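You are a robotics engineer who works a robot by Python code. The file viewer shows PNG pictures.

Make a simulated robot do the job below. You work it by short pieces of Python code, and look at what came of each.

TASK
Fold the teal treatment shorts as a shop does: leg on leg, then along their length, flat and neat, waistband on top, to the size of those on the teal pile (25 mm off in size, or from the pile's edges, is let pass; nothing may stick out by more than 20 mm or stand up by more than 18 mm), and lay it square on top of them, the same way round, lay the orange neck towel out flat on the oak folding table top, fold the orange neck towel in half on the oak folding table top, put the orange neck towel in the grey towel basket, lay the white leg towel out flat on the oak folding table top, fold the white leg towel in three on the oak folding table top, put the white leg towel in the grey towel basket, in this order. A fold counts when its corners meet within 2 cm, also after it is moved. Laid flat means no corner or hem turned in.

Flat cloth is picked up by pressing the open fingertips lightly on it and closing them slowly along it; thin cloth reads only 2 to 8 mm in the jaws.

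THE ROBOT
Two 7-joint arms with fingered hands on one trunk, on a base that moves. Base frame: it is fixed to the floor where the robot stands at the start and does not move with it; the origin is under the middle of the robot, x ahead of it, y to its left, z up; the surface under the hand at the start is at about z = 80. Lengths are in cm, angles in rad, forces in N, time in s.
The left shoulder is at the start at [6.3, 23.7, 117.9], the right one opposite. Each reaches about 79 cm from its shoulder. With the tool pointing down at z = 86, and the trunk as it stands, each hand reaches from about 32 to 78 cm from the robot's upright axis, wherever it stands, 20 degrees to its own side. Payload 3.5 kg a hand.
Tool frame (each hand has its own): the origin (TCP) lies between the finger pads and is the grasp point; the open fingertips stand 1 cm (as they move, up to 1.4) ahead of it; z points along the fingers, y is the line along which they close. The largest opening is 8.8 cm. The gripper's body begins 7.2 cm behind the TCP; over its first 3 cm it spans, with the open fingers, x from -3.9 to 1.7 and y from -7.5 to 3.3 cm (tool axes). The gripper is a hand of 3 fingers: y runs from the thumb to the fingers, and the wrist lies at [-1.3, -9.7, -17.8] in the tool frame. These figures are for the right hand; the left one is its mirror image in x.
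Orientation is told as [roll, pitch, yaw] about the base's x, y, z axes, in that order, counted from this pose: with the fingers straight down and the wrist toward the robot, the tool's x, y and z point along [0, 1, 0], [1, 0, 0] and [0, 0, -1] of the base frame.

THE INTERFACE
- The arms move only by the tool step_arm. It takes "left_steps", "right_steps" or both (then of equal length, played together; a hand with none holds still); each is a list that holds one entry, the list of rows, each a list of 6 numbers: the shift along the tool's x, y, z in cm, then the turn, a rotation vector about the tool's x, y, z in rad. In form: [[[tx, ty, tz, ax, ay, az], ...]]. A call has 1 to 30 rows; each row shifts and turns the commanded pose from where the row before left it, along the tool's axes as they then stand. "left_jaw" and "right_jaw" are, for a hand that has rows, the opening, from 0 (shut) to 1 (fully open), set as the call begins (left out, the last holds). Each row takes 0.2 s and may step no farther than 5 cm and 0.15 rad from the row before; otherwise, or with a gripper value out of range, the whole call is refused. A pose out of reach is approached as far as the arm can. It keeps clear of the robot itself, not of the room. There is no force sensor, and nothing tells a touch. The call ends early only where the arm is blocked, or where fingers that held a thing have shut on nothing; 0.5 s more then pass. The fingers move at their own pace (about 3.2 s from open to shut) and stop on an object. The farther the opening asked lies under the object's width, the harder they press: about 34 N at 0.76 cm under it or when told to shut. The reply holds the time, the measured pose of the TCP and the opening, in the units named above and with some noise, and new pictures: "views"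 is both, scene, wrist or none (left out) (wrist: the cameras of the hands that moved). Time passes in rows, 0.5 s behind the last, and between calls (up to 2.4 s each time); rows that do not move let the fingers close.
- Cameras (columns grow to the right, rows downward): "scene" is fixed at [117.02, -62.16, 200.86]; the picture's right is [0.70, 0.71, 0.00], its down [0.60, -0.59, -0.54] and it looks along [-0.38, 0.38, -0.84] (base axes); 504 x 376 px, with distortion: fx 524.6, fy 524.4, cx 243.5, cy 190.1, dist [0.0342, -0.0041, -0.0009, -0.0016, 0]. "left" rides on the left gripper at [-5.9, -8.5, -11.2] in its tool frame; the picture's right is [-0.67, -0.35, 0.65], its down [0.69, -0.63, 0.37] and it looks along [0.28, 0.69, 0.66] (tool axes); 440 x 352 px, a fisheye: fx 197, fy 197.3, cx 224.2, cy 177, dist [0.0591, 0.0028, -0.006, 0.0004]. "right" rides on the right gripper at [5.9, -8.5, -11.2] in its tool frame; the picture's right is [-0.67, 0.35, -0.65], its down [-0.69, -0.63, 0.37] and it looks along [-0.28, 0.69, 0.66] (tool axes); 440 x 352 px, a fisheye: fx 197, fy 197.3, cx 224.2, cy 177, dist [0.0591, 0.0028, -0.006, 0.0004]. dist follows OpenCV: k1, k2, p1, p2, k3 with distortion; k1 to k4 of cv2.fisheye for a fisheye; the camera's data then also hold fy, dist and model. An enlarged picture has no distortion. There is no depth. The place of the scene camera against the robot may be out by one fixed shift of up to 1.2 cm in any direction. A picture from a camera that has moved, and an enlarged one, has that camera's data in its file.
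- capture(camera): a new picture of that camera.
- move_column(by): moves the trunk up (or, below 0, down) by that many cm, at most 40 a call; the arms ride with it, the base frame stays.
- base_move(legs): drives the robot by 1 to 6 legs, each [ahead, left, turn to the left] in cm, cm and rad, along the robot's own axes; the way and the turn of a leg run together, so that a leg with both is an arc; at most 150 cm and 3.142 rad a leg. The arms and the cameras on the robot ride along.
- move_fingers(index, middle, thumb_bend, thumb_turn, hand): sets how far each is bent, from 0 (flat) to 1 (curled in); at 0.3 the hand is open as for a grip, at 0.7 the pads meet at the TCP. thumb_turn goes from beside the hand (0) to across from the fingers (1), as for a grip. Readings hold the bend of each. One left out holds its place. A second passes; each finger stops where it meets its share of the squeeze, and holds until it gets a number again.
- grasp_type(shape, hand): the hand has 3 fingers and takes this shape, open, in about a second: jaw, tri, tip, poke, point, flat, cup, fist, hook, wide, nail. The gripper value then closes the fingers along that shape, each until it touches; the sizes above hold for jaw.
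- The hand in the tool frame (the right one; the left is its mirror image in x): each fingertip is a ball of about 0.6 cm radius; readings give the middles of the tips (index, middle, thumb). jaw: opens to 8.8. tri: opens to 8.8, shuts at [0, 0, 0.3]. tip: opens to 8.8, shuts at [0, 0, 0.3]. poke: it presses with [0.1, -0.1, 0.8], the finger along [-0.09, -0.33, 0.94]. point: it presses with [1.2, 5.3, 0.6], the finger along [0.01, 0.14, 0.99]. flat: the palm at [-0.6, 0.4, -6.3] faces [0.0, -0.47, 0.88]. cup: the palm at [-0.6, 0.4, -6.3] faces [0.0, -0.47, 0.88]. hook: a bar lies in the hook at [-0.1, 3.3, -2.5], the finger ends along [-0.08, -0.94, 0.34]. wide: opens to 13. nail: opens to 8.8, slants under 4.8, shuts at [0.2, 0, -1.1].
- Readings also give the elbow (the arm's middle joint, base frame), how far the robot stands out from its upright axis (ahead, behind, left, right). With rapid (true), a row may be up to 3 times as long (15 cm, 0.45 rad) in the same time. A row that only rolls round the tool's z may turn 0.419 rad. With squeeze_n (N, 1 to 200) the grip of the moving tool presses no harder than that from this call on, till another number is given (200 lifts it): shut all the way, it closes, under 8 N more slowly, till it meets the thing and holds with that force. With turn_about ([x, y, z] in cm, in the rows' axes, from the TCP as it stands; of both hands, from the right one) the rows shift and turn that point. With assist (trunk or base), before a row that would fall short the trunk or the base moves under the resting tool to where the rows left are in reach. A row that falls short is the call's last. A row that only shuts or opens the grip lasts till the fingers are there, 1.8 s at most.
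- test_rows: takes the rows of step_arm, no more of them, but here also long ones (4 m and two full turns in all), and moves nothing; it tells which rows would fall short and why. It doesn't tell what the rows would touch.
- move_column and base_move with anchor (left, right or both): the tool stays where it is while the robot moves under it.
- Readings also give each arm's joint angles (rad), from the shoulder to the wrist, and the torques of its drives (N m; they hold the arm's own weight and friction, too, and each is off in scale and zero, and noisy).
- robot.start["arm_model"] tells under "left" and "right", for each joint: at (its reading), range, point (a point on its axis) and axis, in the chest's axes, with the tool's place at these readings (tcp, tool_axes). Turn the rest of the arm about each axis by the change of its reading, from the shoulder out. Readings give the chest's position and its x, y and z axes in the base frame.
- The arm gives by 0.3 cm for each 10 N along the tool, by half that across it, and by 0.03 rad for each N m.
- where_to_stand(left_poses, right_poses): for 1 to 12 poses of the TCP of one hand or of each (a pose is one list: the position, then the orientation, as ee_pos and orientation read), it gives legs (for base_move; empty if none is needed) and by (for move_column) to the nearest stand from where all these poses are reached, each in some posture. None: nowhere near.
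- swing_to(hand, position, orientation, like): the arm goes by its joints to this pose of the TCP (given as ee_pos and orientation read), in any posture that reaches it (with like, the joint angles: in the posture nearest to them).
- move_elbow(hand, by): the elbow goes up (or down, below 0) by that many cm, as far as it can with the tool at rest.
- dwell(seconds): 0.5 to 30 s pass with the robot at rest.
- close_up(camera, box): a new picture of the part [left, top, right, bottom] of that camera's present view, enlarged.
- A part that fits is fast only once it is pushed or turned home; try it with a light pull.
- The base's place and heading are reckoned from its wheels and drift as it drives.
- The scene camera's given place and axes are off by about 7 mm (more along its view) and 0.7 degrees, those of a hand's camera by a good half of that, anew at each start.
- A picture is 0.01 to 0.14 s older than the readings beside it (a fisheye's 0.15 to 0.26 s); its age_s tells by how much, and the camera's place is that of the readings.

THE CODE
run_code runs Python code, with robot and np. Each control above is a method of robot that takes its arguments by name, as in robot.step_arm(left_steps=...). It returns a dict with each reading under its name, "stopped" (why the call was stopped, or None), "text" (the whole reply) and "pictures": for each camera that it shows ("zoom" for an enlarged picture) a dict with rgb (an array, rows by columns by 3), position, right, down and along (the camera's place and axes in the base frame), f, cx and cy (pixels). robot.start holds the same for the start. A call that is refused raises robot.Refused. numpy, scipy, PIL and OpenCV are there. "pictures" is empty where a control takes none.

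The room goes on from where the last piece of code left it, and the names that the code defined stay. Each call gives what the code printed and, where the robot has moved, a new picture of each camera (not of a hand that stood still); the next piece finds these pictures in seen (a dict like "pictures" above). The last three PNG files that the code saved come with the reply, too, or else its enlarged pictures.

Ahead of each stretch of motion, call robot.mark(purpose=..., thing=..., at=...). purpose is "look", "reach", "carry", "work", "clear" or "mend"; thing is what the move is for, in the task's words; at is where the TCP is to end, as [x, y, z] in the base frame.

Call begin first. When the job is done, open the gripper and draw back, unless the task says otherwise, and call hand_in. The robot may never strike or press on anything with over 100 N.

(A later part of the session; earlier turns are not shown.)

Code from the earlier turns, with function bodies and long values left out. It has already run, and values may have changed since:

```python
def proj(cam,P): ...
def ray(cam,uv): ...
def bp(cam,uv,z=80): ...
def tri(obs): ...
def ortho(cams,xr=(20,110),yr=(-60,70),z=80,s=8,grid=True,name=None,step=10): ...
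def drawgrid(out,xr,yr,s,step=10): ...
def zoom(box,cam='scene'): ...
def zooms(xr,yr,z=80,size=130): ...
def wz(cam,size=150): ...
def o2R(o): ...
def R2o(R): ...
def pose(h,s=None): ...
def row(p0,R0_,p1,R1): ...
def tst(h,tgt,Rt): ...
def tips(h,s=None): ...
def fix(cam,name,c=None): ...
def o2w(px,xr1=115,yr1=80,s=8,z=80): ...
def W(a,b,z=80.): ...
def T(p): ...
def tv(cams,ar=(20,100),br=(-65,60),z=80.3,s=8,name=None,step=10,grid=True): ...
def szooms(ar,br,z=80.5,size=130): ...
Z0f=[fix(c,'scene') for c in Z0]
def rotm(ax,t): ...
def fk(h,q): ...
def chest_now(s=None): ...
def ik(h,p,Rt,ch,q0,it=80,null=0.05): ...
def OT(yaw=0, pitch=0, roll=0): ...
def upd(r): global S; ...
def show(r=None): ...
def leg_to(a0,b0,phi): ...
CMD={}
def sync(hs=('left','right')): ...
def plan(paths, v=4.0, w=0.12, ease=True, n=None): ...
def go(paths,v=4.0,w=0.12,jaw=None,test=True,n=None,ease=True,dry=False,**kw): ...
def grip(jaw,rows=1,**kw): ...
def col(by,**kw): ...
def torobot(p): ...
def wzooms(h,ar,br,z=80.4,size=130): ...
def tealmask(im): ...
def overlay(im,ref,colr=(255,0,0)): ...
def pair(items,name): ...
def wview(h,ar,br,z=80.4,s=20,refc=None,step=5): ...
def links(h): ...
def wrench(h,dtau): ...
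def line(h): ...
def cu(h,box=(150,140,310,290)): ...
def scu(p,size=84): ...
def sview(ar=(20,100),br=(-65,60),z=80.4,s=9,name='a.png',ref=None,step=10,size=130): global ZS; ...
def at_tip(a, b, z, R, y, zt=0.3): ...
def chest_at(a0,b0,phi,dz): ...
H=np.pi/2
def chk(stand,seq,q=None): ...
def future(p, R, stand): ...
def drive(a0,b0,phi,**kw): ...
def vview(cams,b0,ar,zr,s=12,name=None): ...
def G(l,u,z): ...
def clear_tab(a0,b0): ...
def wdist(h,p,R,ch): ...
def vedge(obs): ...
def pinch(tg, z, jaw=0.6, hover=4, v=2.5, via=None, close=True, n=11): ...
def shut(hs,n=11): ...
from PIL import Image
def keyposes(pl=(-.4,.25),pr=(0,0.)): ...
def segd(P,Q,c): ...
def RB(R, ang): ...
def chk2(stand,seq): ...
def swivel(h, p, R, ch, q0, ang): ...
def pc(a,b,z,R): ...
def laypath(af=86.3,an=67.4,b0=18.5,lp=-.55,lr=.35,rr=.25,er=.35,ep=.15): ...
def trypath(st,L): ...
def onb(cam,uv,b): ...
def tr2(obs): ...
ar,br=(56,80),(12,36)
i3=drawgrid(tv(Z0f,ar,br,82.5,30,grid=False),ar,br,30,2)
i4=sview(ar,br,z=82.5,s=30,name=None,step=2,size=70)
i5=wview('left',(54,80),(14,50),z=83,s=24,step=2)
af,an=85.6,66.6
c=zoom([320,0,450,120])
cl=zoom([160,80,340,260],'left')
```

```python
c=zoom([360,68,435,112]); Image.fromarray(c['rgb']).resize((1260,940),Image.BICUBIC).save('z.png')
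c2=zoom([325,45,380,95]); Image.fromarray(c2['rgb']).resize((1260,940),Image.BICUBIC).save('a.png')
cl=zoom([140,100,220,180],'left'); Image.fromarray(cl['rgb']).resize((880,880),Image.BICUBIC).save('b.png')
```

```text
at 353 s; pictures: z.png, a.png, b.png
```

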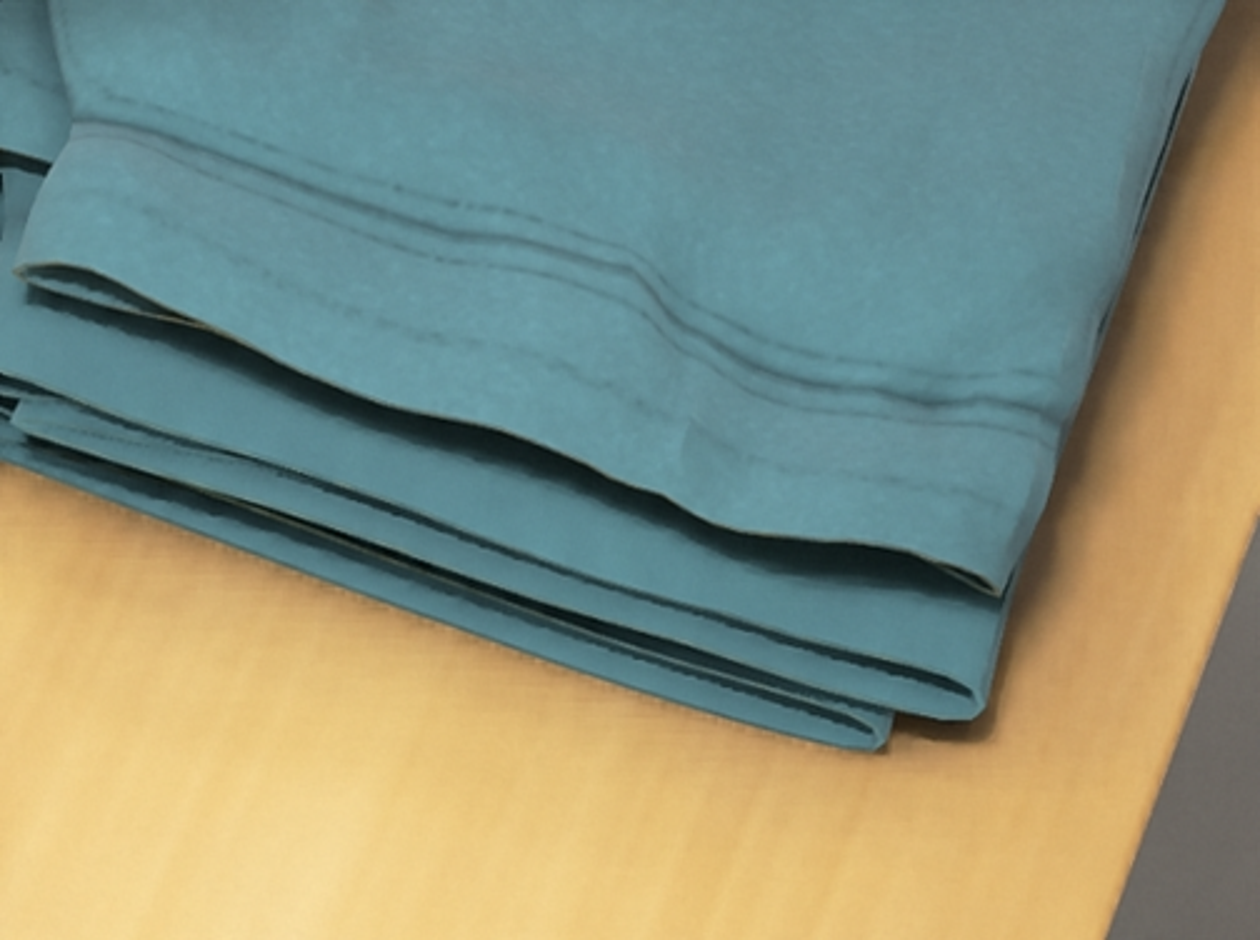

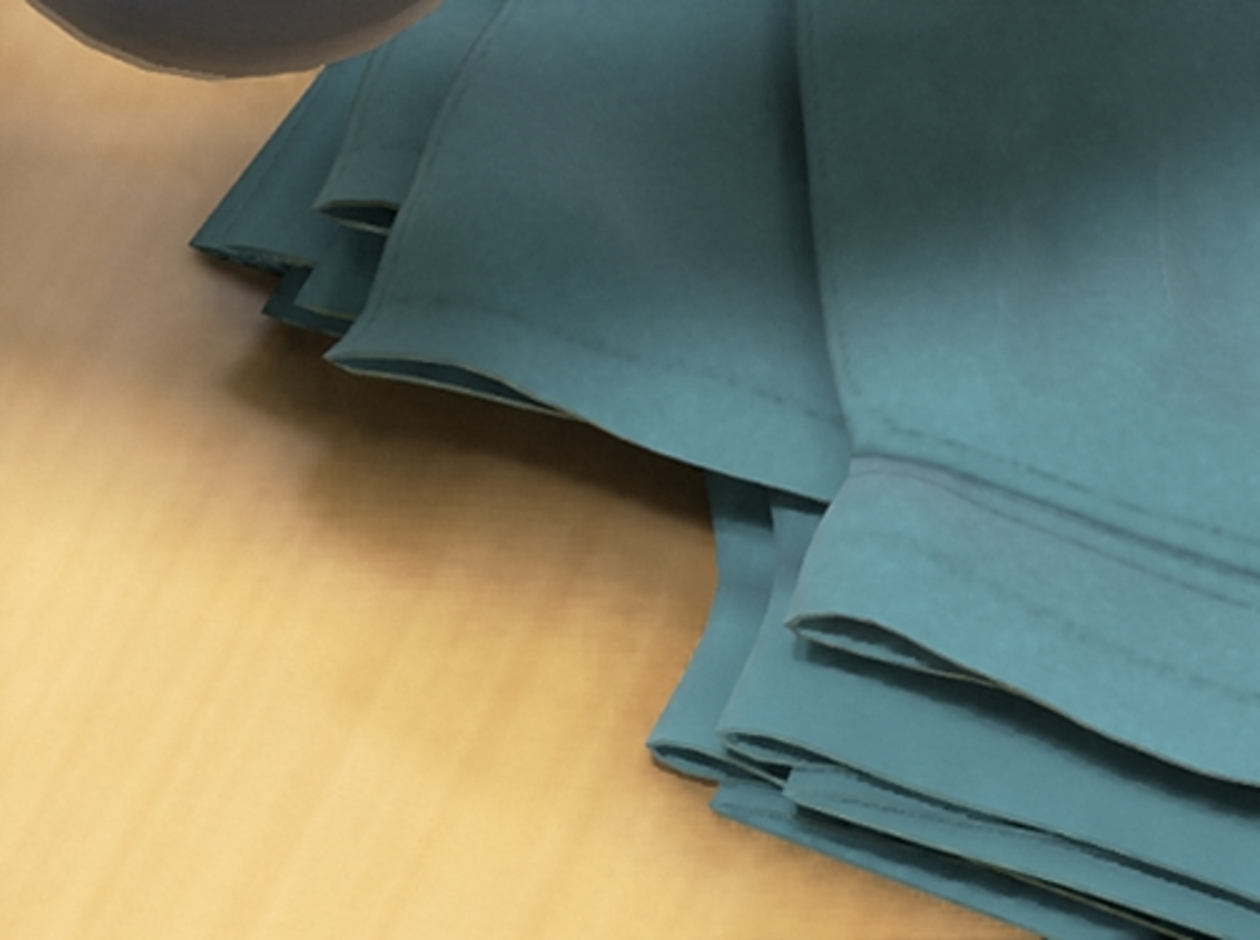

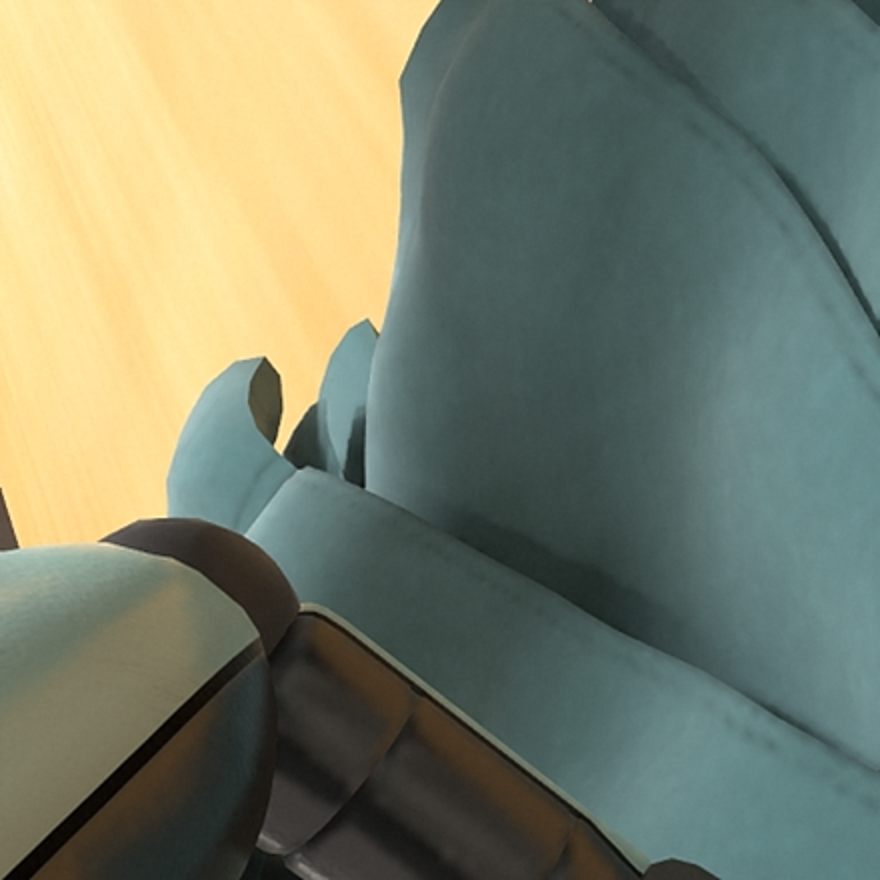

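```python
robot.mark(purpose='work',thing='teal treatment shorts',at=W(85.6,49.5,87).tolist())
grip({'left':.25,'right':.25})
go({'right':[at_tip(85.6,46.6,85.9,RB(OT(H,-.35),.3),-3.25)],'left':[at_tip(66.6,46.6,85.9,RB(OT(-H,.5),.38),3.25)]},n=9,ease=False,jaw={'left':.6,'right':.6})
show(); print(links('left')[[3,5]],segd(*links('left')[[3,5]],(62.4,61.5))); print([T(p).round(1) for h in('left','right') for p in tips(h)])
c=zoom([320,0,450,120]); Image.fromarray(c['rgb']).resize((1008,752)).save('z.png')
pair([cu('left',(130,90,330,290)),cu('right',(100,60,320,280))],'b.png')
```

```text
left T [66.02 49.32 87.54] rpy [ 0.431  0.462 -1.372] w 5.17 q [1.66, 0.61, -1.18, 1.62, 1.72, -1.55, -0.15] elb [ 41.  71. 105.]
right T [85.26 49.59 87.14] rpy [-0.318 -0.333  1.673] w 5.17 q [1.34, 0.52, -0.51, 0.9, 1.8, -1.11, -0.82] elb [60. 16. 97.]
t 357.2 base [13.4 30. ] 21.3 chest [6.46, 35.8, 106.51] pitch 0.252 travel [-14.8, 30.7] stopped None
[[ 40.9  71.3 105.4]
 [ 59.3  49.3 107.1]] 10.204911743463969
[array([66.2, 46.5, 85.6]), array([67.6, 46.7, 86.2]), array([65.5, 52.3, 88.8]), array([84.5, 52.6, 87.7]), array([85.9, 52.8, 88.1]), array([85.6, 46.6, 85.8])]
at 357 s; pictures: scene, right, left, z.png, b.png
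```

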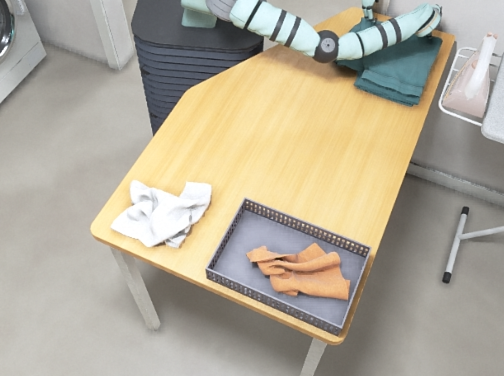

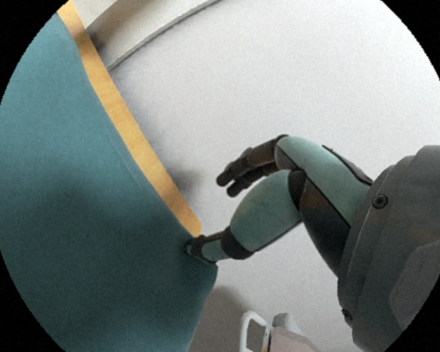

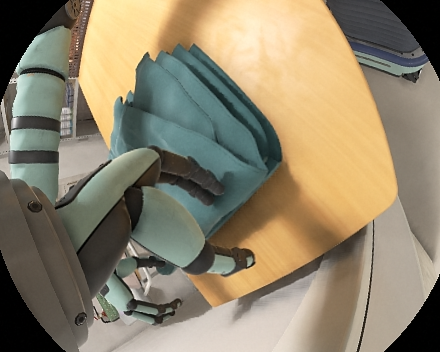

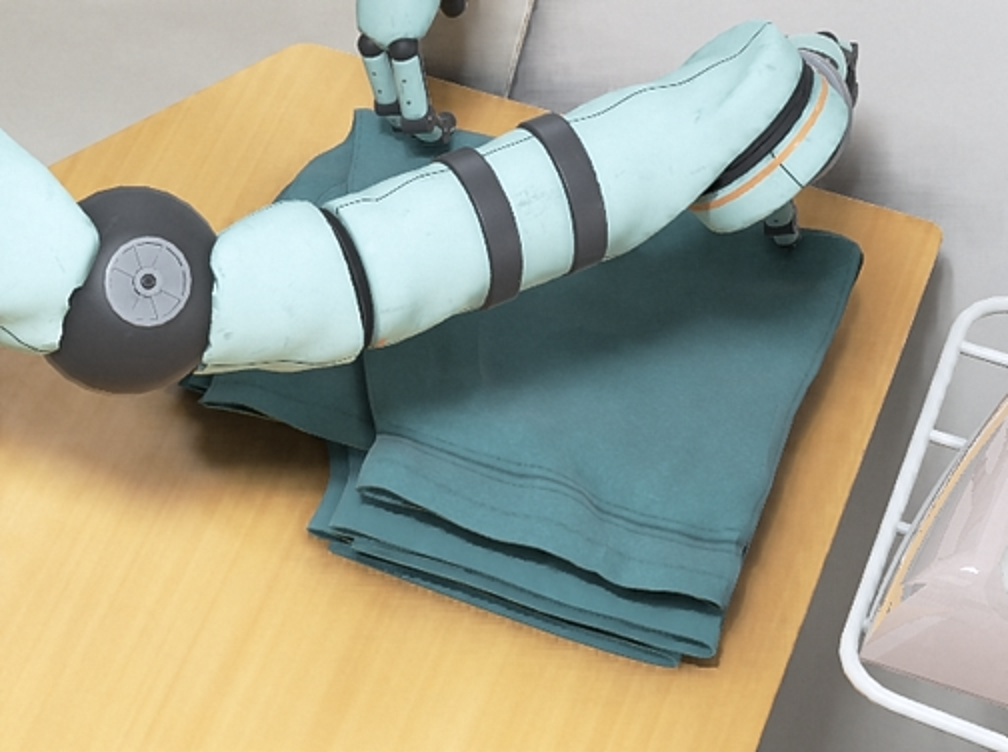

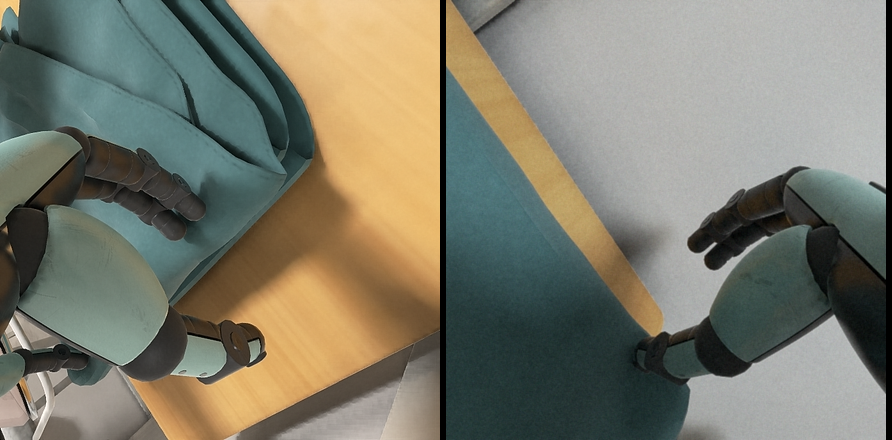

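```python
ar,br=(56,95),(15,54)
i4=sview(ar,br,z=84,s=18,name=None,step=2,size=90)
i5=wview('left',ar,br,z=84,s=18,step=2); i6=wview('right',ar,br,z=84.5,s=18,step=2)
pair([i4,i5],'a.png'); pair([i6],'b.png')
cl=zoom([100,30,300,230],'left'); Image.fromarray(cl['rgb']).resize((880,880),Image.BICUBIC).save('z.png')
```

```text
at 357 s; pictures: a.png, b.png, z.png
```

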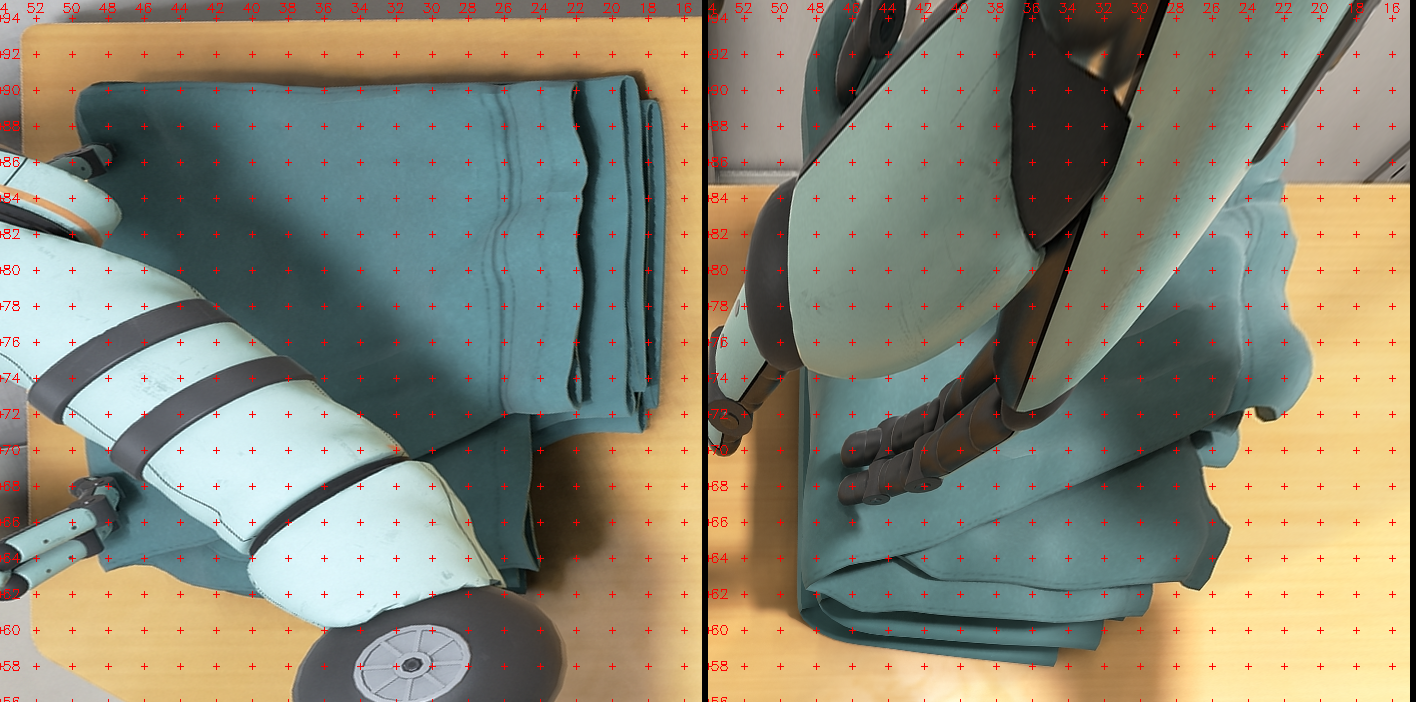

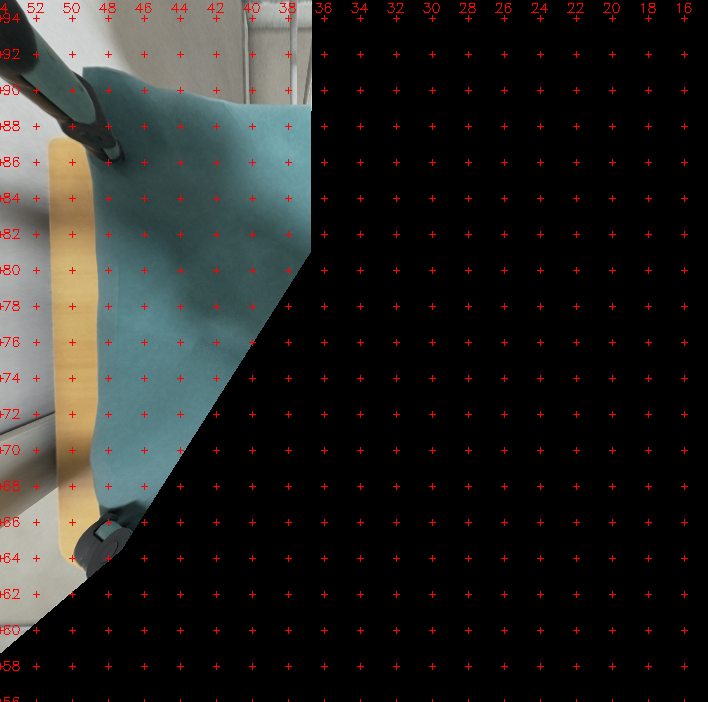

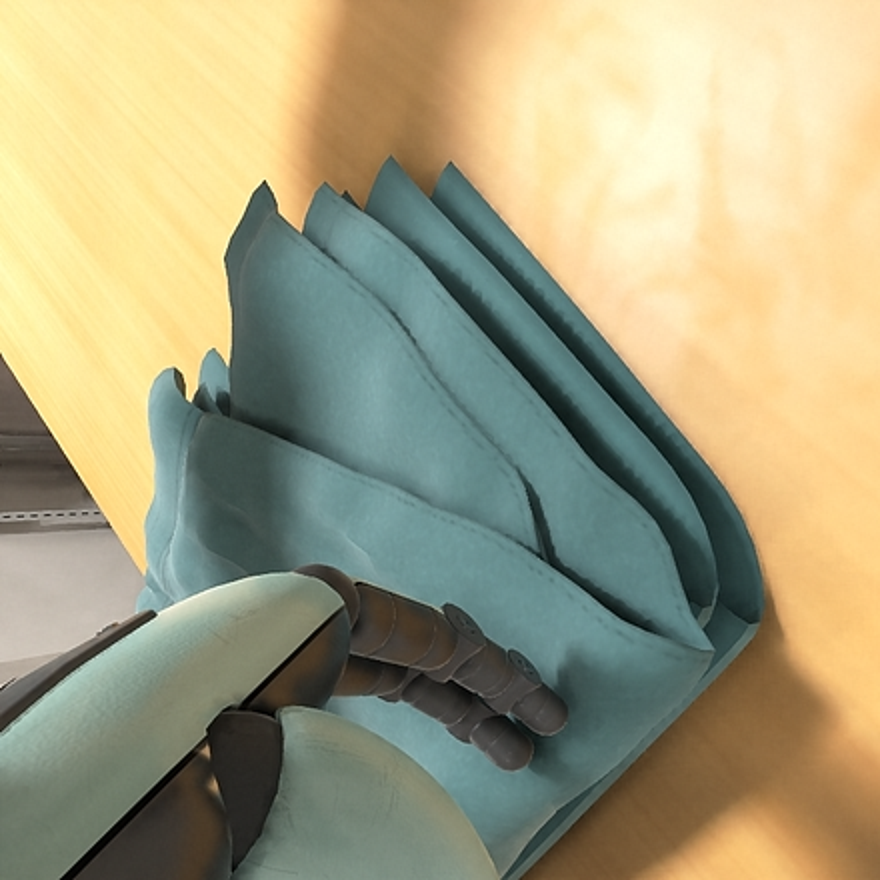

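```python
robot.mark(purpose='work',thing='teal treatment shorts',at=W(64.5,37,85).tolist())
RL=RB(OT(-H,.35),.03)
go({'right':[(W(85,45,91),RB(OT(H-.1,-.25),.25)),(W(83.5,30,94),RB(OT(.9,-.05),.1)),(W(82,20,92),OT(.1))],
    'left':[at_tip(66,44,88.5,RB(OT(-H,.45),.33),3.25),at_tip(64.7,36,88,RB(OT(-H,.38),.1),3.25),at_tip(64.4,34,85.3,RL,3.25)]},v=3,jaw={'right':1})
for z in(84.3,83.9):
    go({'left':[at_tip(64.4,34,z,RL,3.25)]},v=.6,test=False); print(line('left'))
show(); print([T(p).round(1) for p in tips('left')])
ar,br=(56,95),(15,54)
i4=sview(ar,br,z=83.5,s=18,name=None,step=2,size=90)
i5=wview('left',ar,br,z=83.2,s=18,step=2); i6=wview('right',ar,br,z=83.5,s=18,step=2)
pair([i4,i5],'a.png'); pair([i6],'b.png')
```

```text
l z 85.62 dz -0.08 a 64.45 b 36.83 tq [14.2, 3.07, 5.34, 1.19, 0.02, -0.01, 0.08] tipz [84.22 84.25 86.54]
l z 85.30 dz 0.00 a 64.42 b 36.89 tq [13.47, 2.89, 5.07, 0.99, -0.08, -0.02, 0.08] tipz [83.9  83.94 86.22]
left T [64.42 36.89 85.3 ] rpy [ 0.03   0.349 -1.566] w 5.17 q [1.74, 0.24, -1.18, 1.17, 2.09, -1.65, -0.2] elb [ 45.  61. 104.]
right T [81.99 20.02 92.02] rpy [ 0.002 -0.002  0.097] w 8.78 q [1.22, 1.37, -0.76, 1.81, 1.52, -1.61, 1.5] elb [ 56.  -6. 106.]
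t 362.8 base [13.4 30. ] 21.3 chest [6.51, 35.68, 106.44] pitch 0.252 travel [-14.8, 30.7] stopped None
[array([63.9, 33.8, 83.9]), array([65.4, 34. , 83.9]), array([64.4, 40.1, 86.2])]
at 363 s; pictures: scene, right, left, a.png, b.png
```

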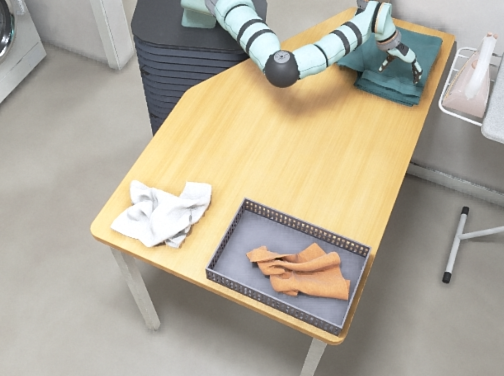

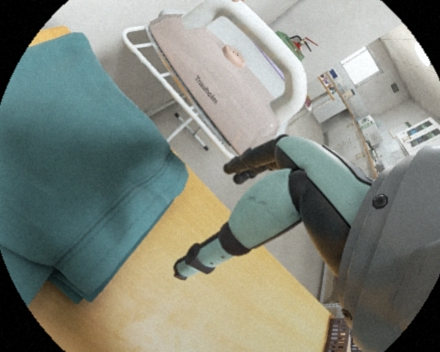

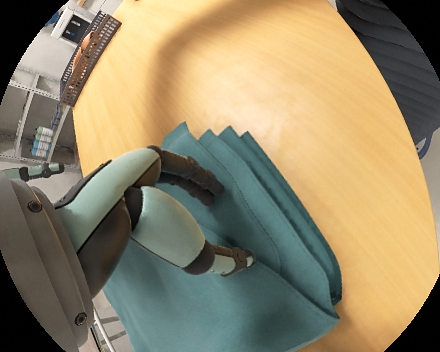

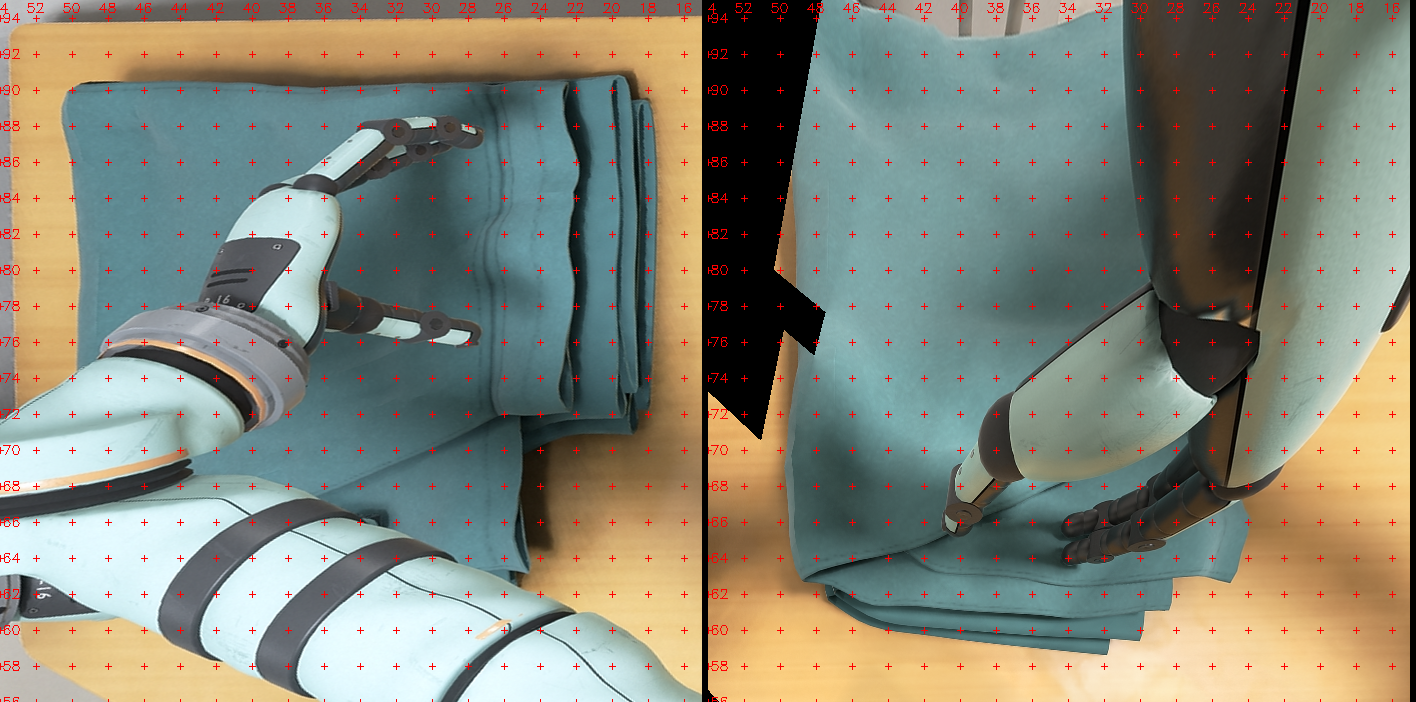

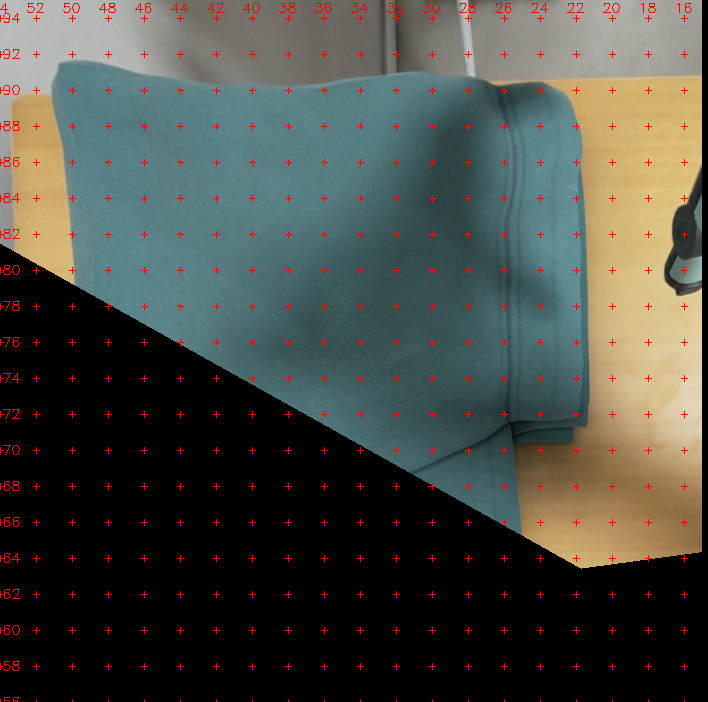

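```python
go({'left':[at_tip(64.4,34,83.6,RL,3.25)]},v=.6,test=False); print(line('left'))
go({'left':[at_tip(64.0,36.2,83.6,RL,3.25)]},v=.5,test=False); print(line('left'))
print(segd(*links('left')[[3,5]],(62.4,61.5)))
i4=sview(ar,br,z=83.5,s=18,name=None,step=2,size=90)
i5=wview('left',ar,br,z=83.2,s=18,step=2)
pair([i4,i5],'a.png')
cl=zoom([140,100,360,340],'left'); Image.fromarray(cl['rgb']).resize((880,880),Image.BICUBIC).save('z.png')
```

```text
l z 85.06 dz 0.06 a 64.45 b 36.84 tq [12.98, 2.65, 4.44, 1.21, -0.04, -0.12, 0.08] tipz [83.64 83.7  85.98]
l z 84.95 dz -0.05 a 64.01 b 39.10 tq [13.85, 3.8, 5.17, 1.21, 0.01, -0.22, 0.09] tipz [83.55 83.5  85.87]
12.153983554175497
at 365 s; pictures: scene, left, a.png, z.png
```

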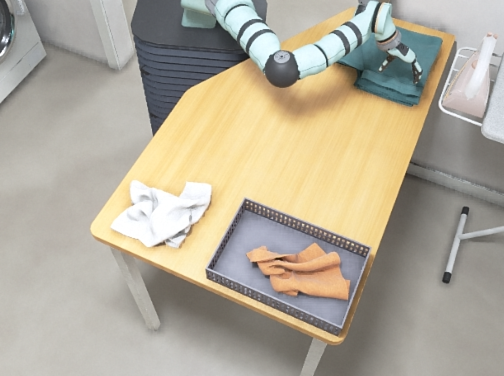

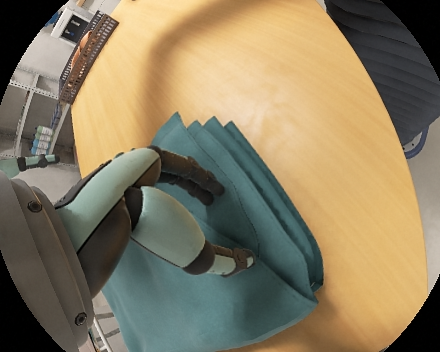

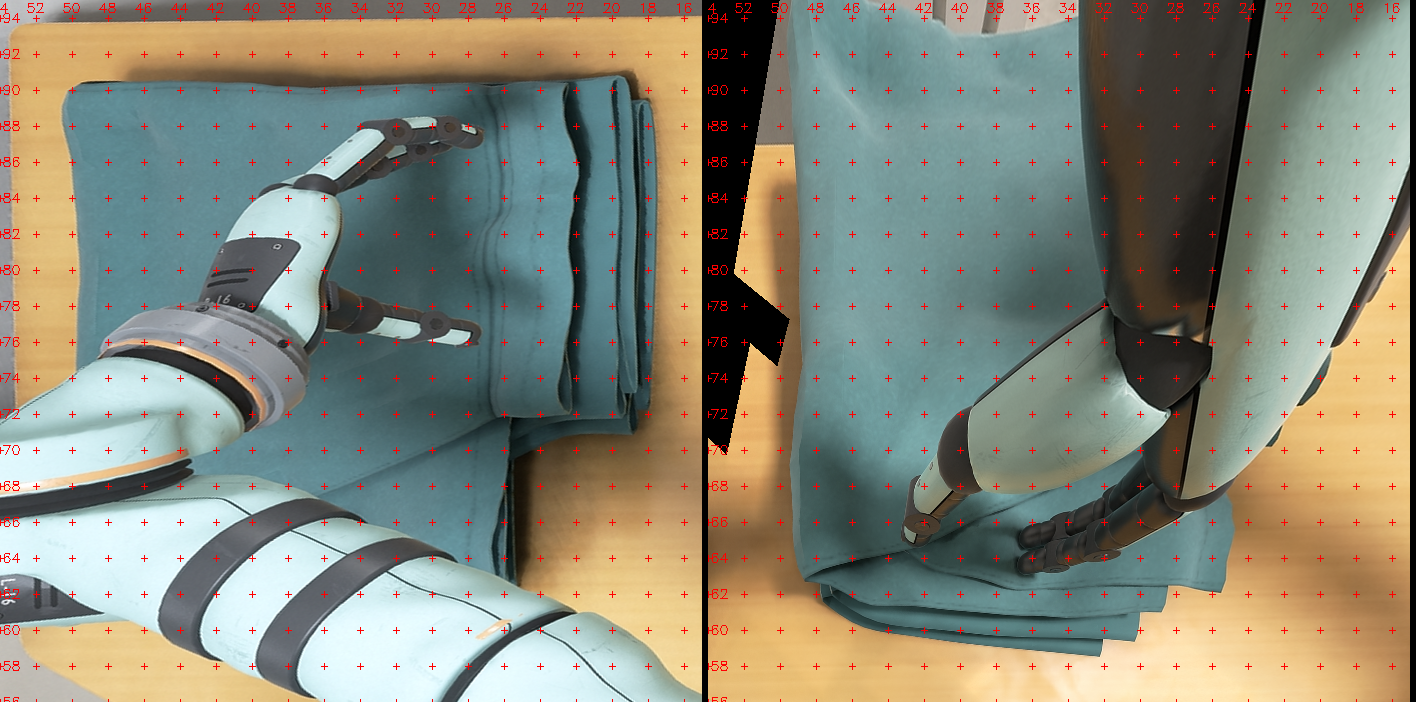

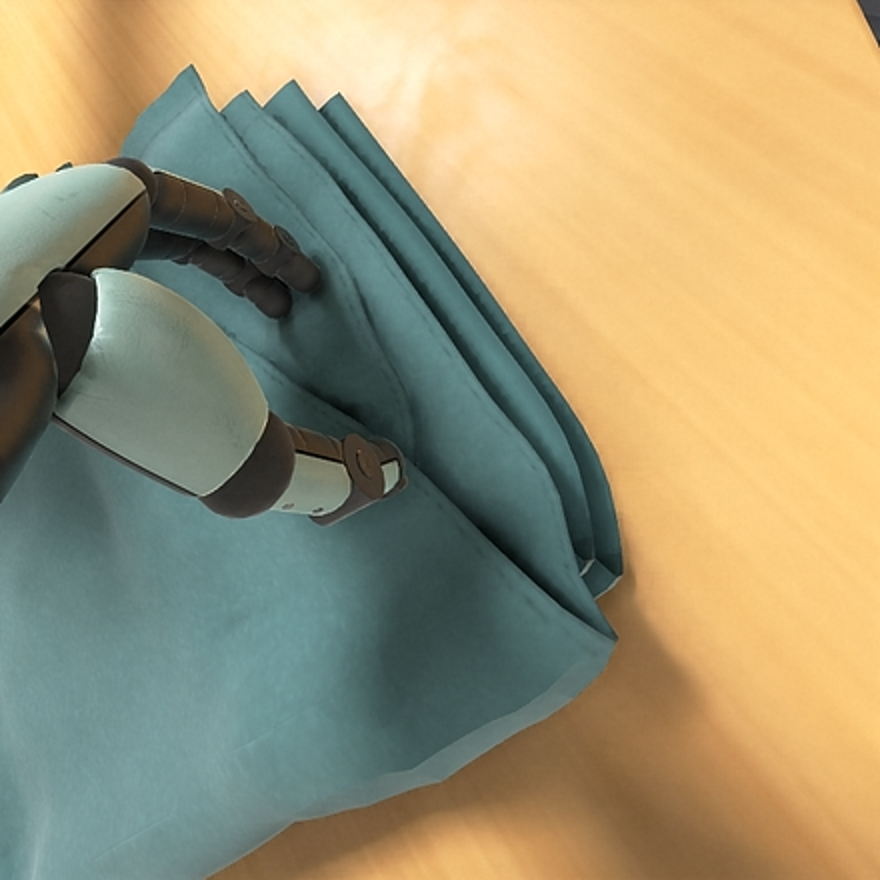

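```python
for z in(83.25,83.0,82.8):
    go({'left':[at_tip(64.0,36.2,z,RL,3.25)]},v=.6,test=False); print(line('left'))
    if pose('left')[0][2]-CMD['left'][0][2]>.14: break
zz=z
go({'left':[at_tip(63.6,38.0,zz,RL,3.25)]},v=.5,test=False); print(line('left'))
print(segd(*links('left')[[3,5]],(62.4,61.5)))
i4=sview(ar,br,z=83.5,s=18,name=None,step=2,size=90)
i5=wview('left',ar,br,z=83.2,s=18,step=2)
pair([i4,i5],'a.png')
cl=zoom([120,80,340,320],'left'); Image.fromarray(cl['rgb']).resize((880,880),Image.BICUBIC).save('z.png')
```

```text
l z 84.62 dz -0.03 a 64.05 b 39.06 tq [13.28, 3.09, 4.82, 1.16, -0.1, -0.13, 0.09] tipz [83.22 83.19 85.54]
l z 84.42 dz 0.02 a 64.05 b 39.03 tq [13.08, 3.15, 4.6, 0.92, -0.05, -0.18, 0.07] tipz [82.91 82.99 85.33]
l z 84.25 dz 0.05 a 64.02 b 39.07 tq [12.77, 3.0, 4.18, 1.33, -0.08, -0.27, 0.1] tipz [82.94 82.78 85.16]
l z 84.27 dz 0.07 a 63.63 b 40.75 tq [13.17, 4.53, 4.09, 0.62, -0.26, -0.76, 0.09] tipz [82.77 82.8  85.18]
11.317054471555627
at 369 s; pictures: scene, left, a.png, z.png
```

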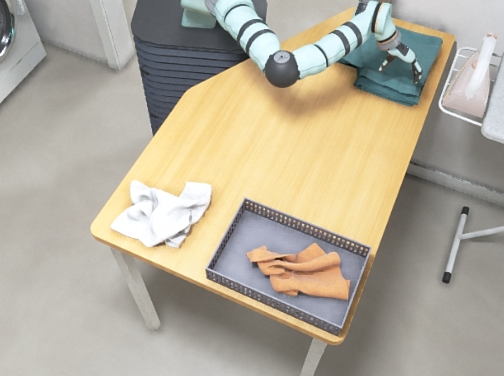

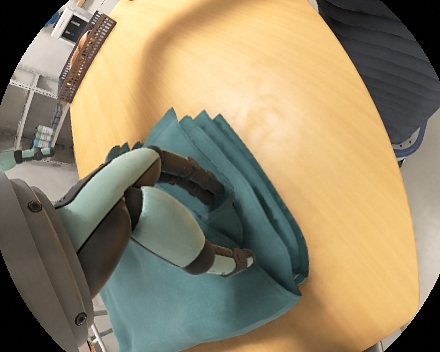

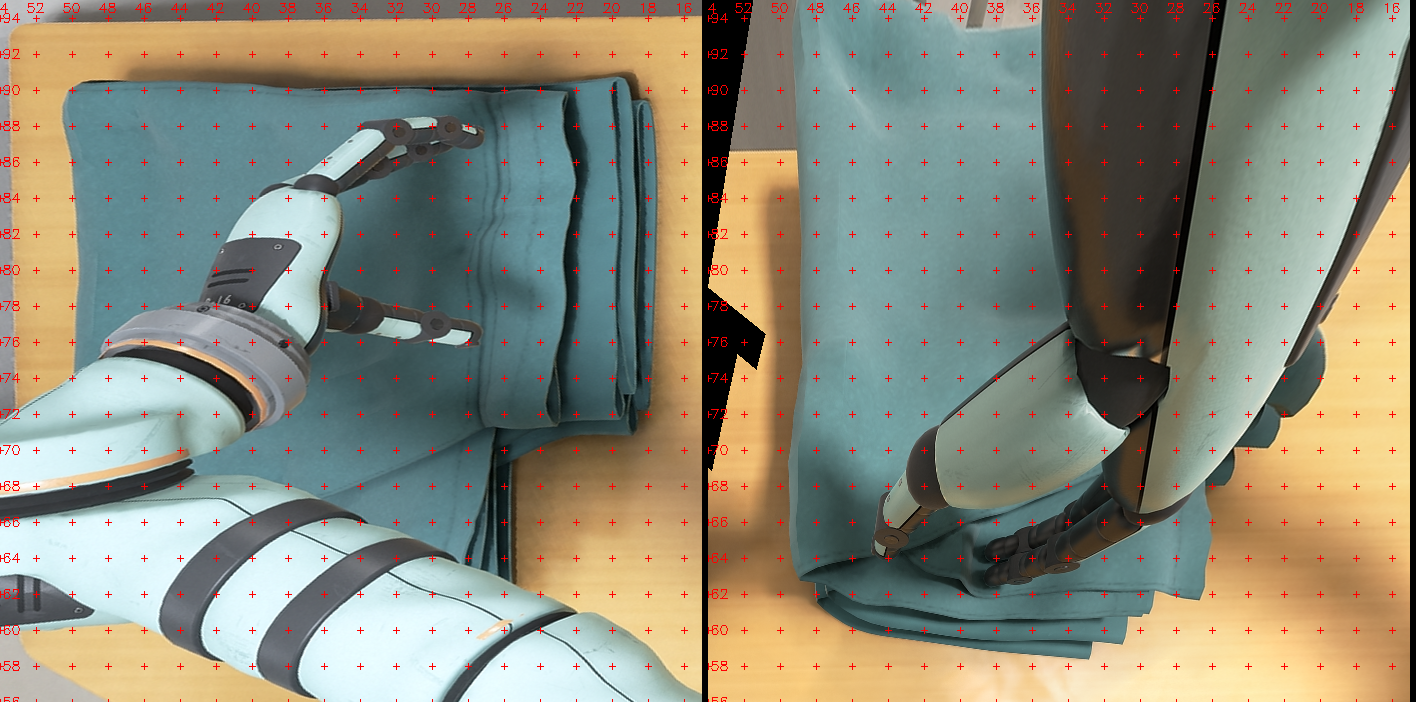

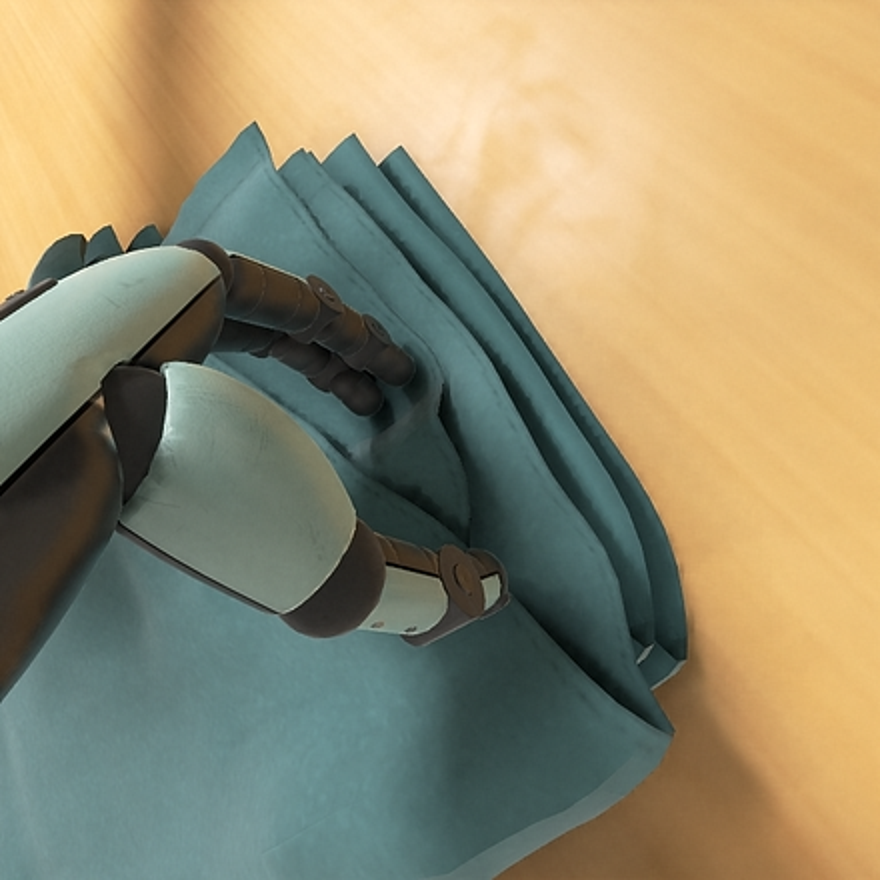

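```python
robot.mark(purpose='work',thing='teal treatment shorts',at=W(81,24,85).tolist())
go({'left':[at_tip(63.6,38.0,85.5,RL,3.25),at_tip(61,37,91,RB(OT(-H,.25),.1),3.25)],
    'right':[(W(81.5,22,90.5),OT(.05)),(W(81,24,87),OT(0))]},v=2)
show()
i4=sview(ar,br,z=83.5,s=18,name=None,step=2,size=90)
i5=wview('left',ar,br,z=83.2,s=18,step=2); i6=wview('right',ar,br,z=83.5,s=18,step=2)
pair([i4,i5],'a.png'); pair([i6],'b.png')
cl=zoom([120,100,340,320],'left'); Image.fromarray(cl['rgb']).resize((880,880),Image.BICUBIC).save('z.png')
```

```text
left T [60.87 40.   92.06] rpy [ 0.106  0.251 -1.543] w 5.17 q [1.75, 0.49, -1.09, 1.54, 2.14, -1.62, -0.08] elb [ 43.  68. 107.]
right T [80.97 24.02 86.99] rpy [-0.002  0.002  0.003] w 8.78 q [1.22, 1.22, -0.86, 1.82, 1.39, -1.7, 1.74] elb [ 58.  -3. 103.]
t 370.6 base [13.5 30. ] 21.3 chest [6.48, 35.73, 106.43] pitch 0.252 travel [-14.8, 30.7] stopped None
at 371 s; pictures: scene, right, left, a.png, b.png, z.png
```

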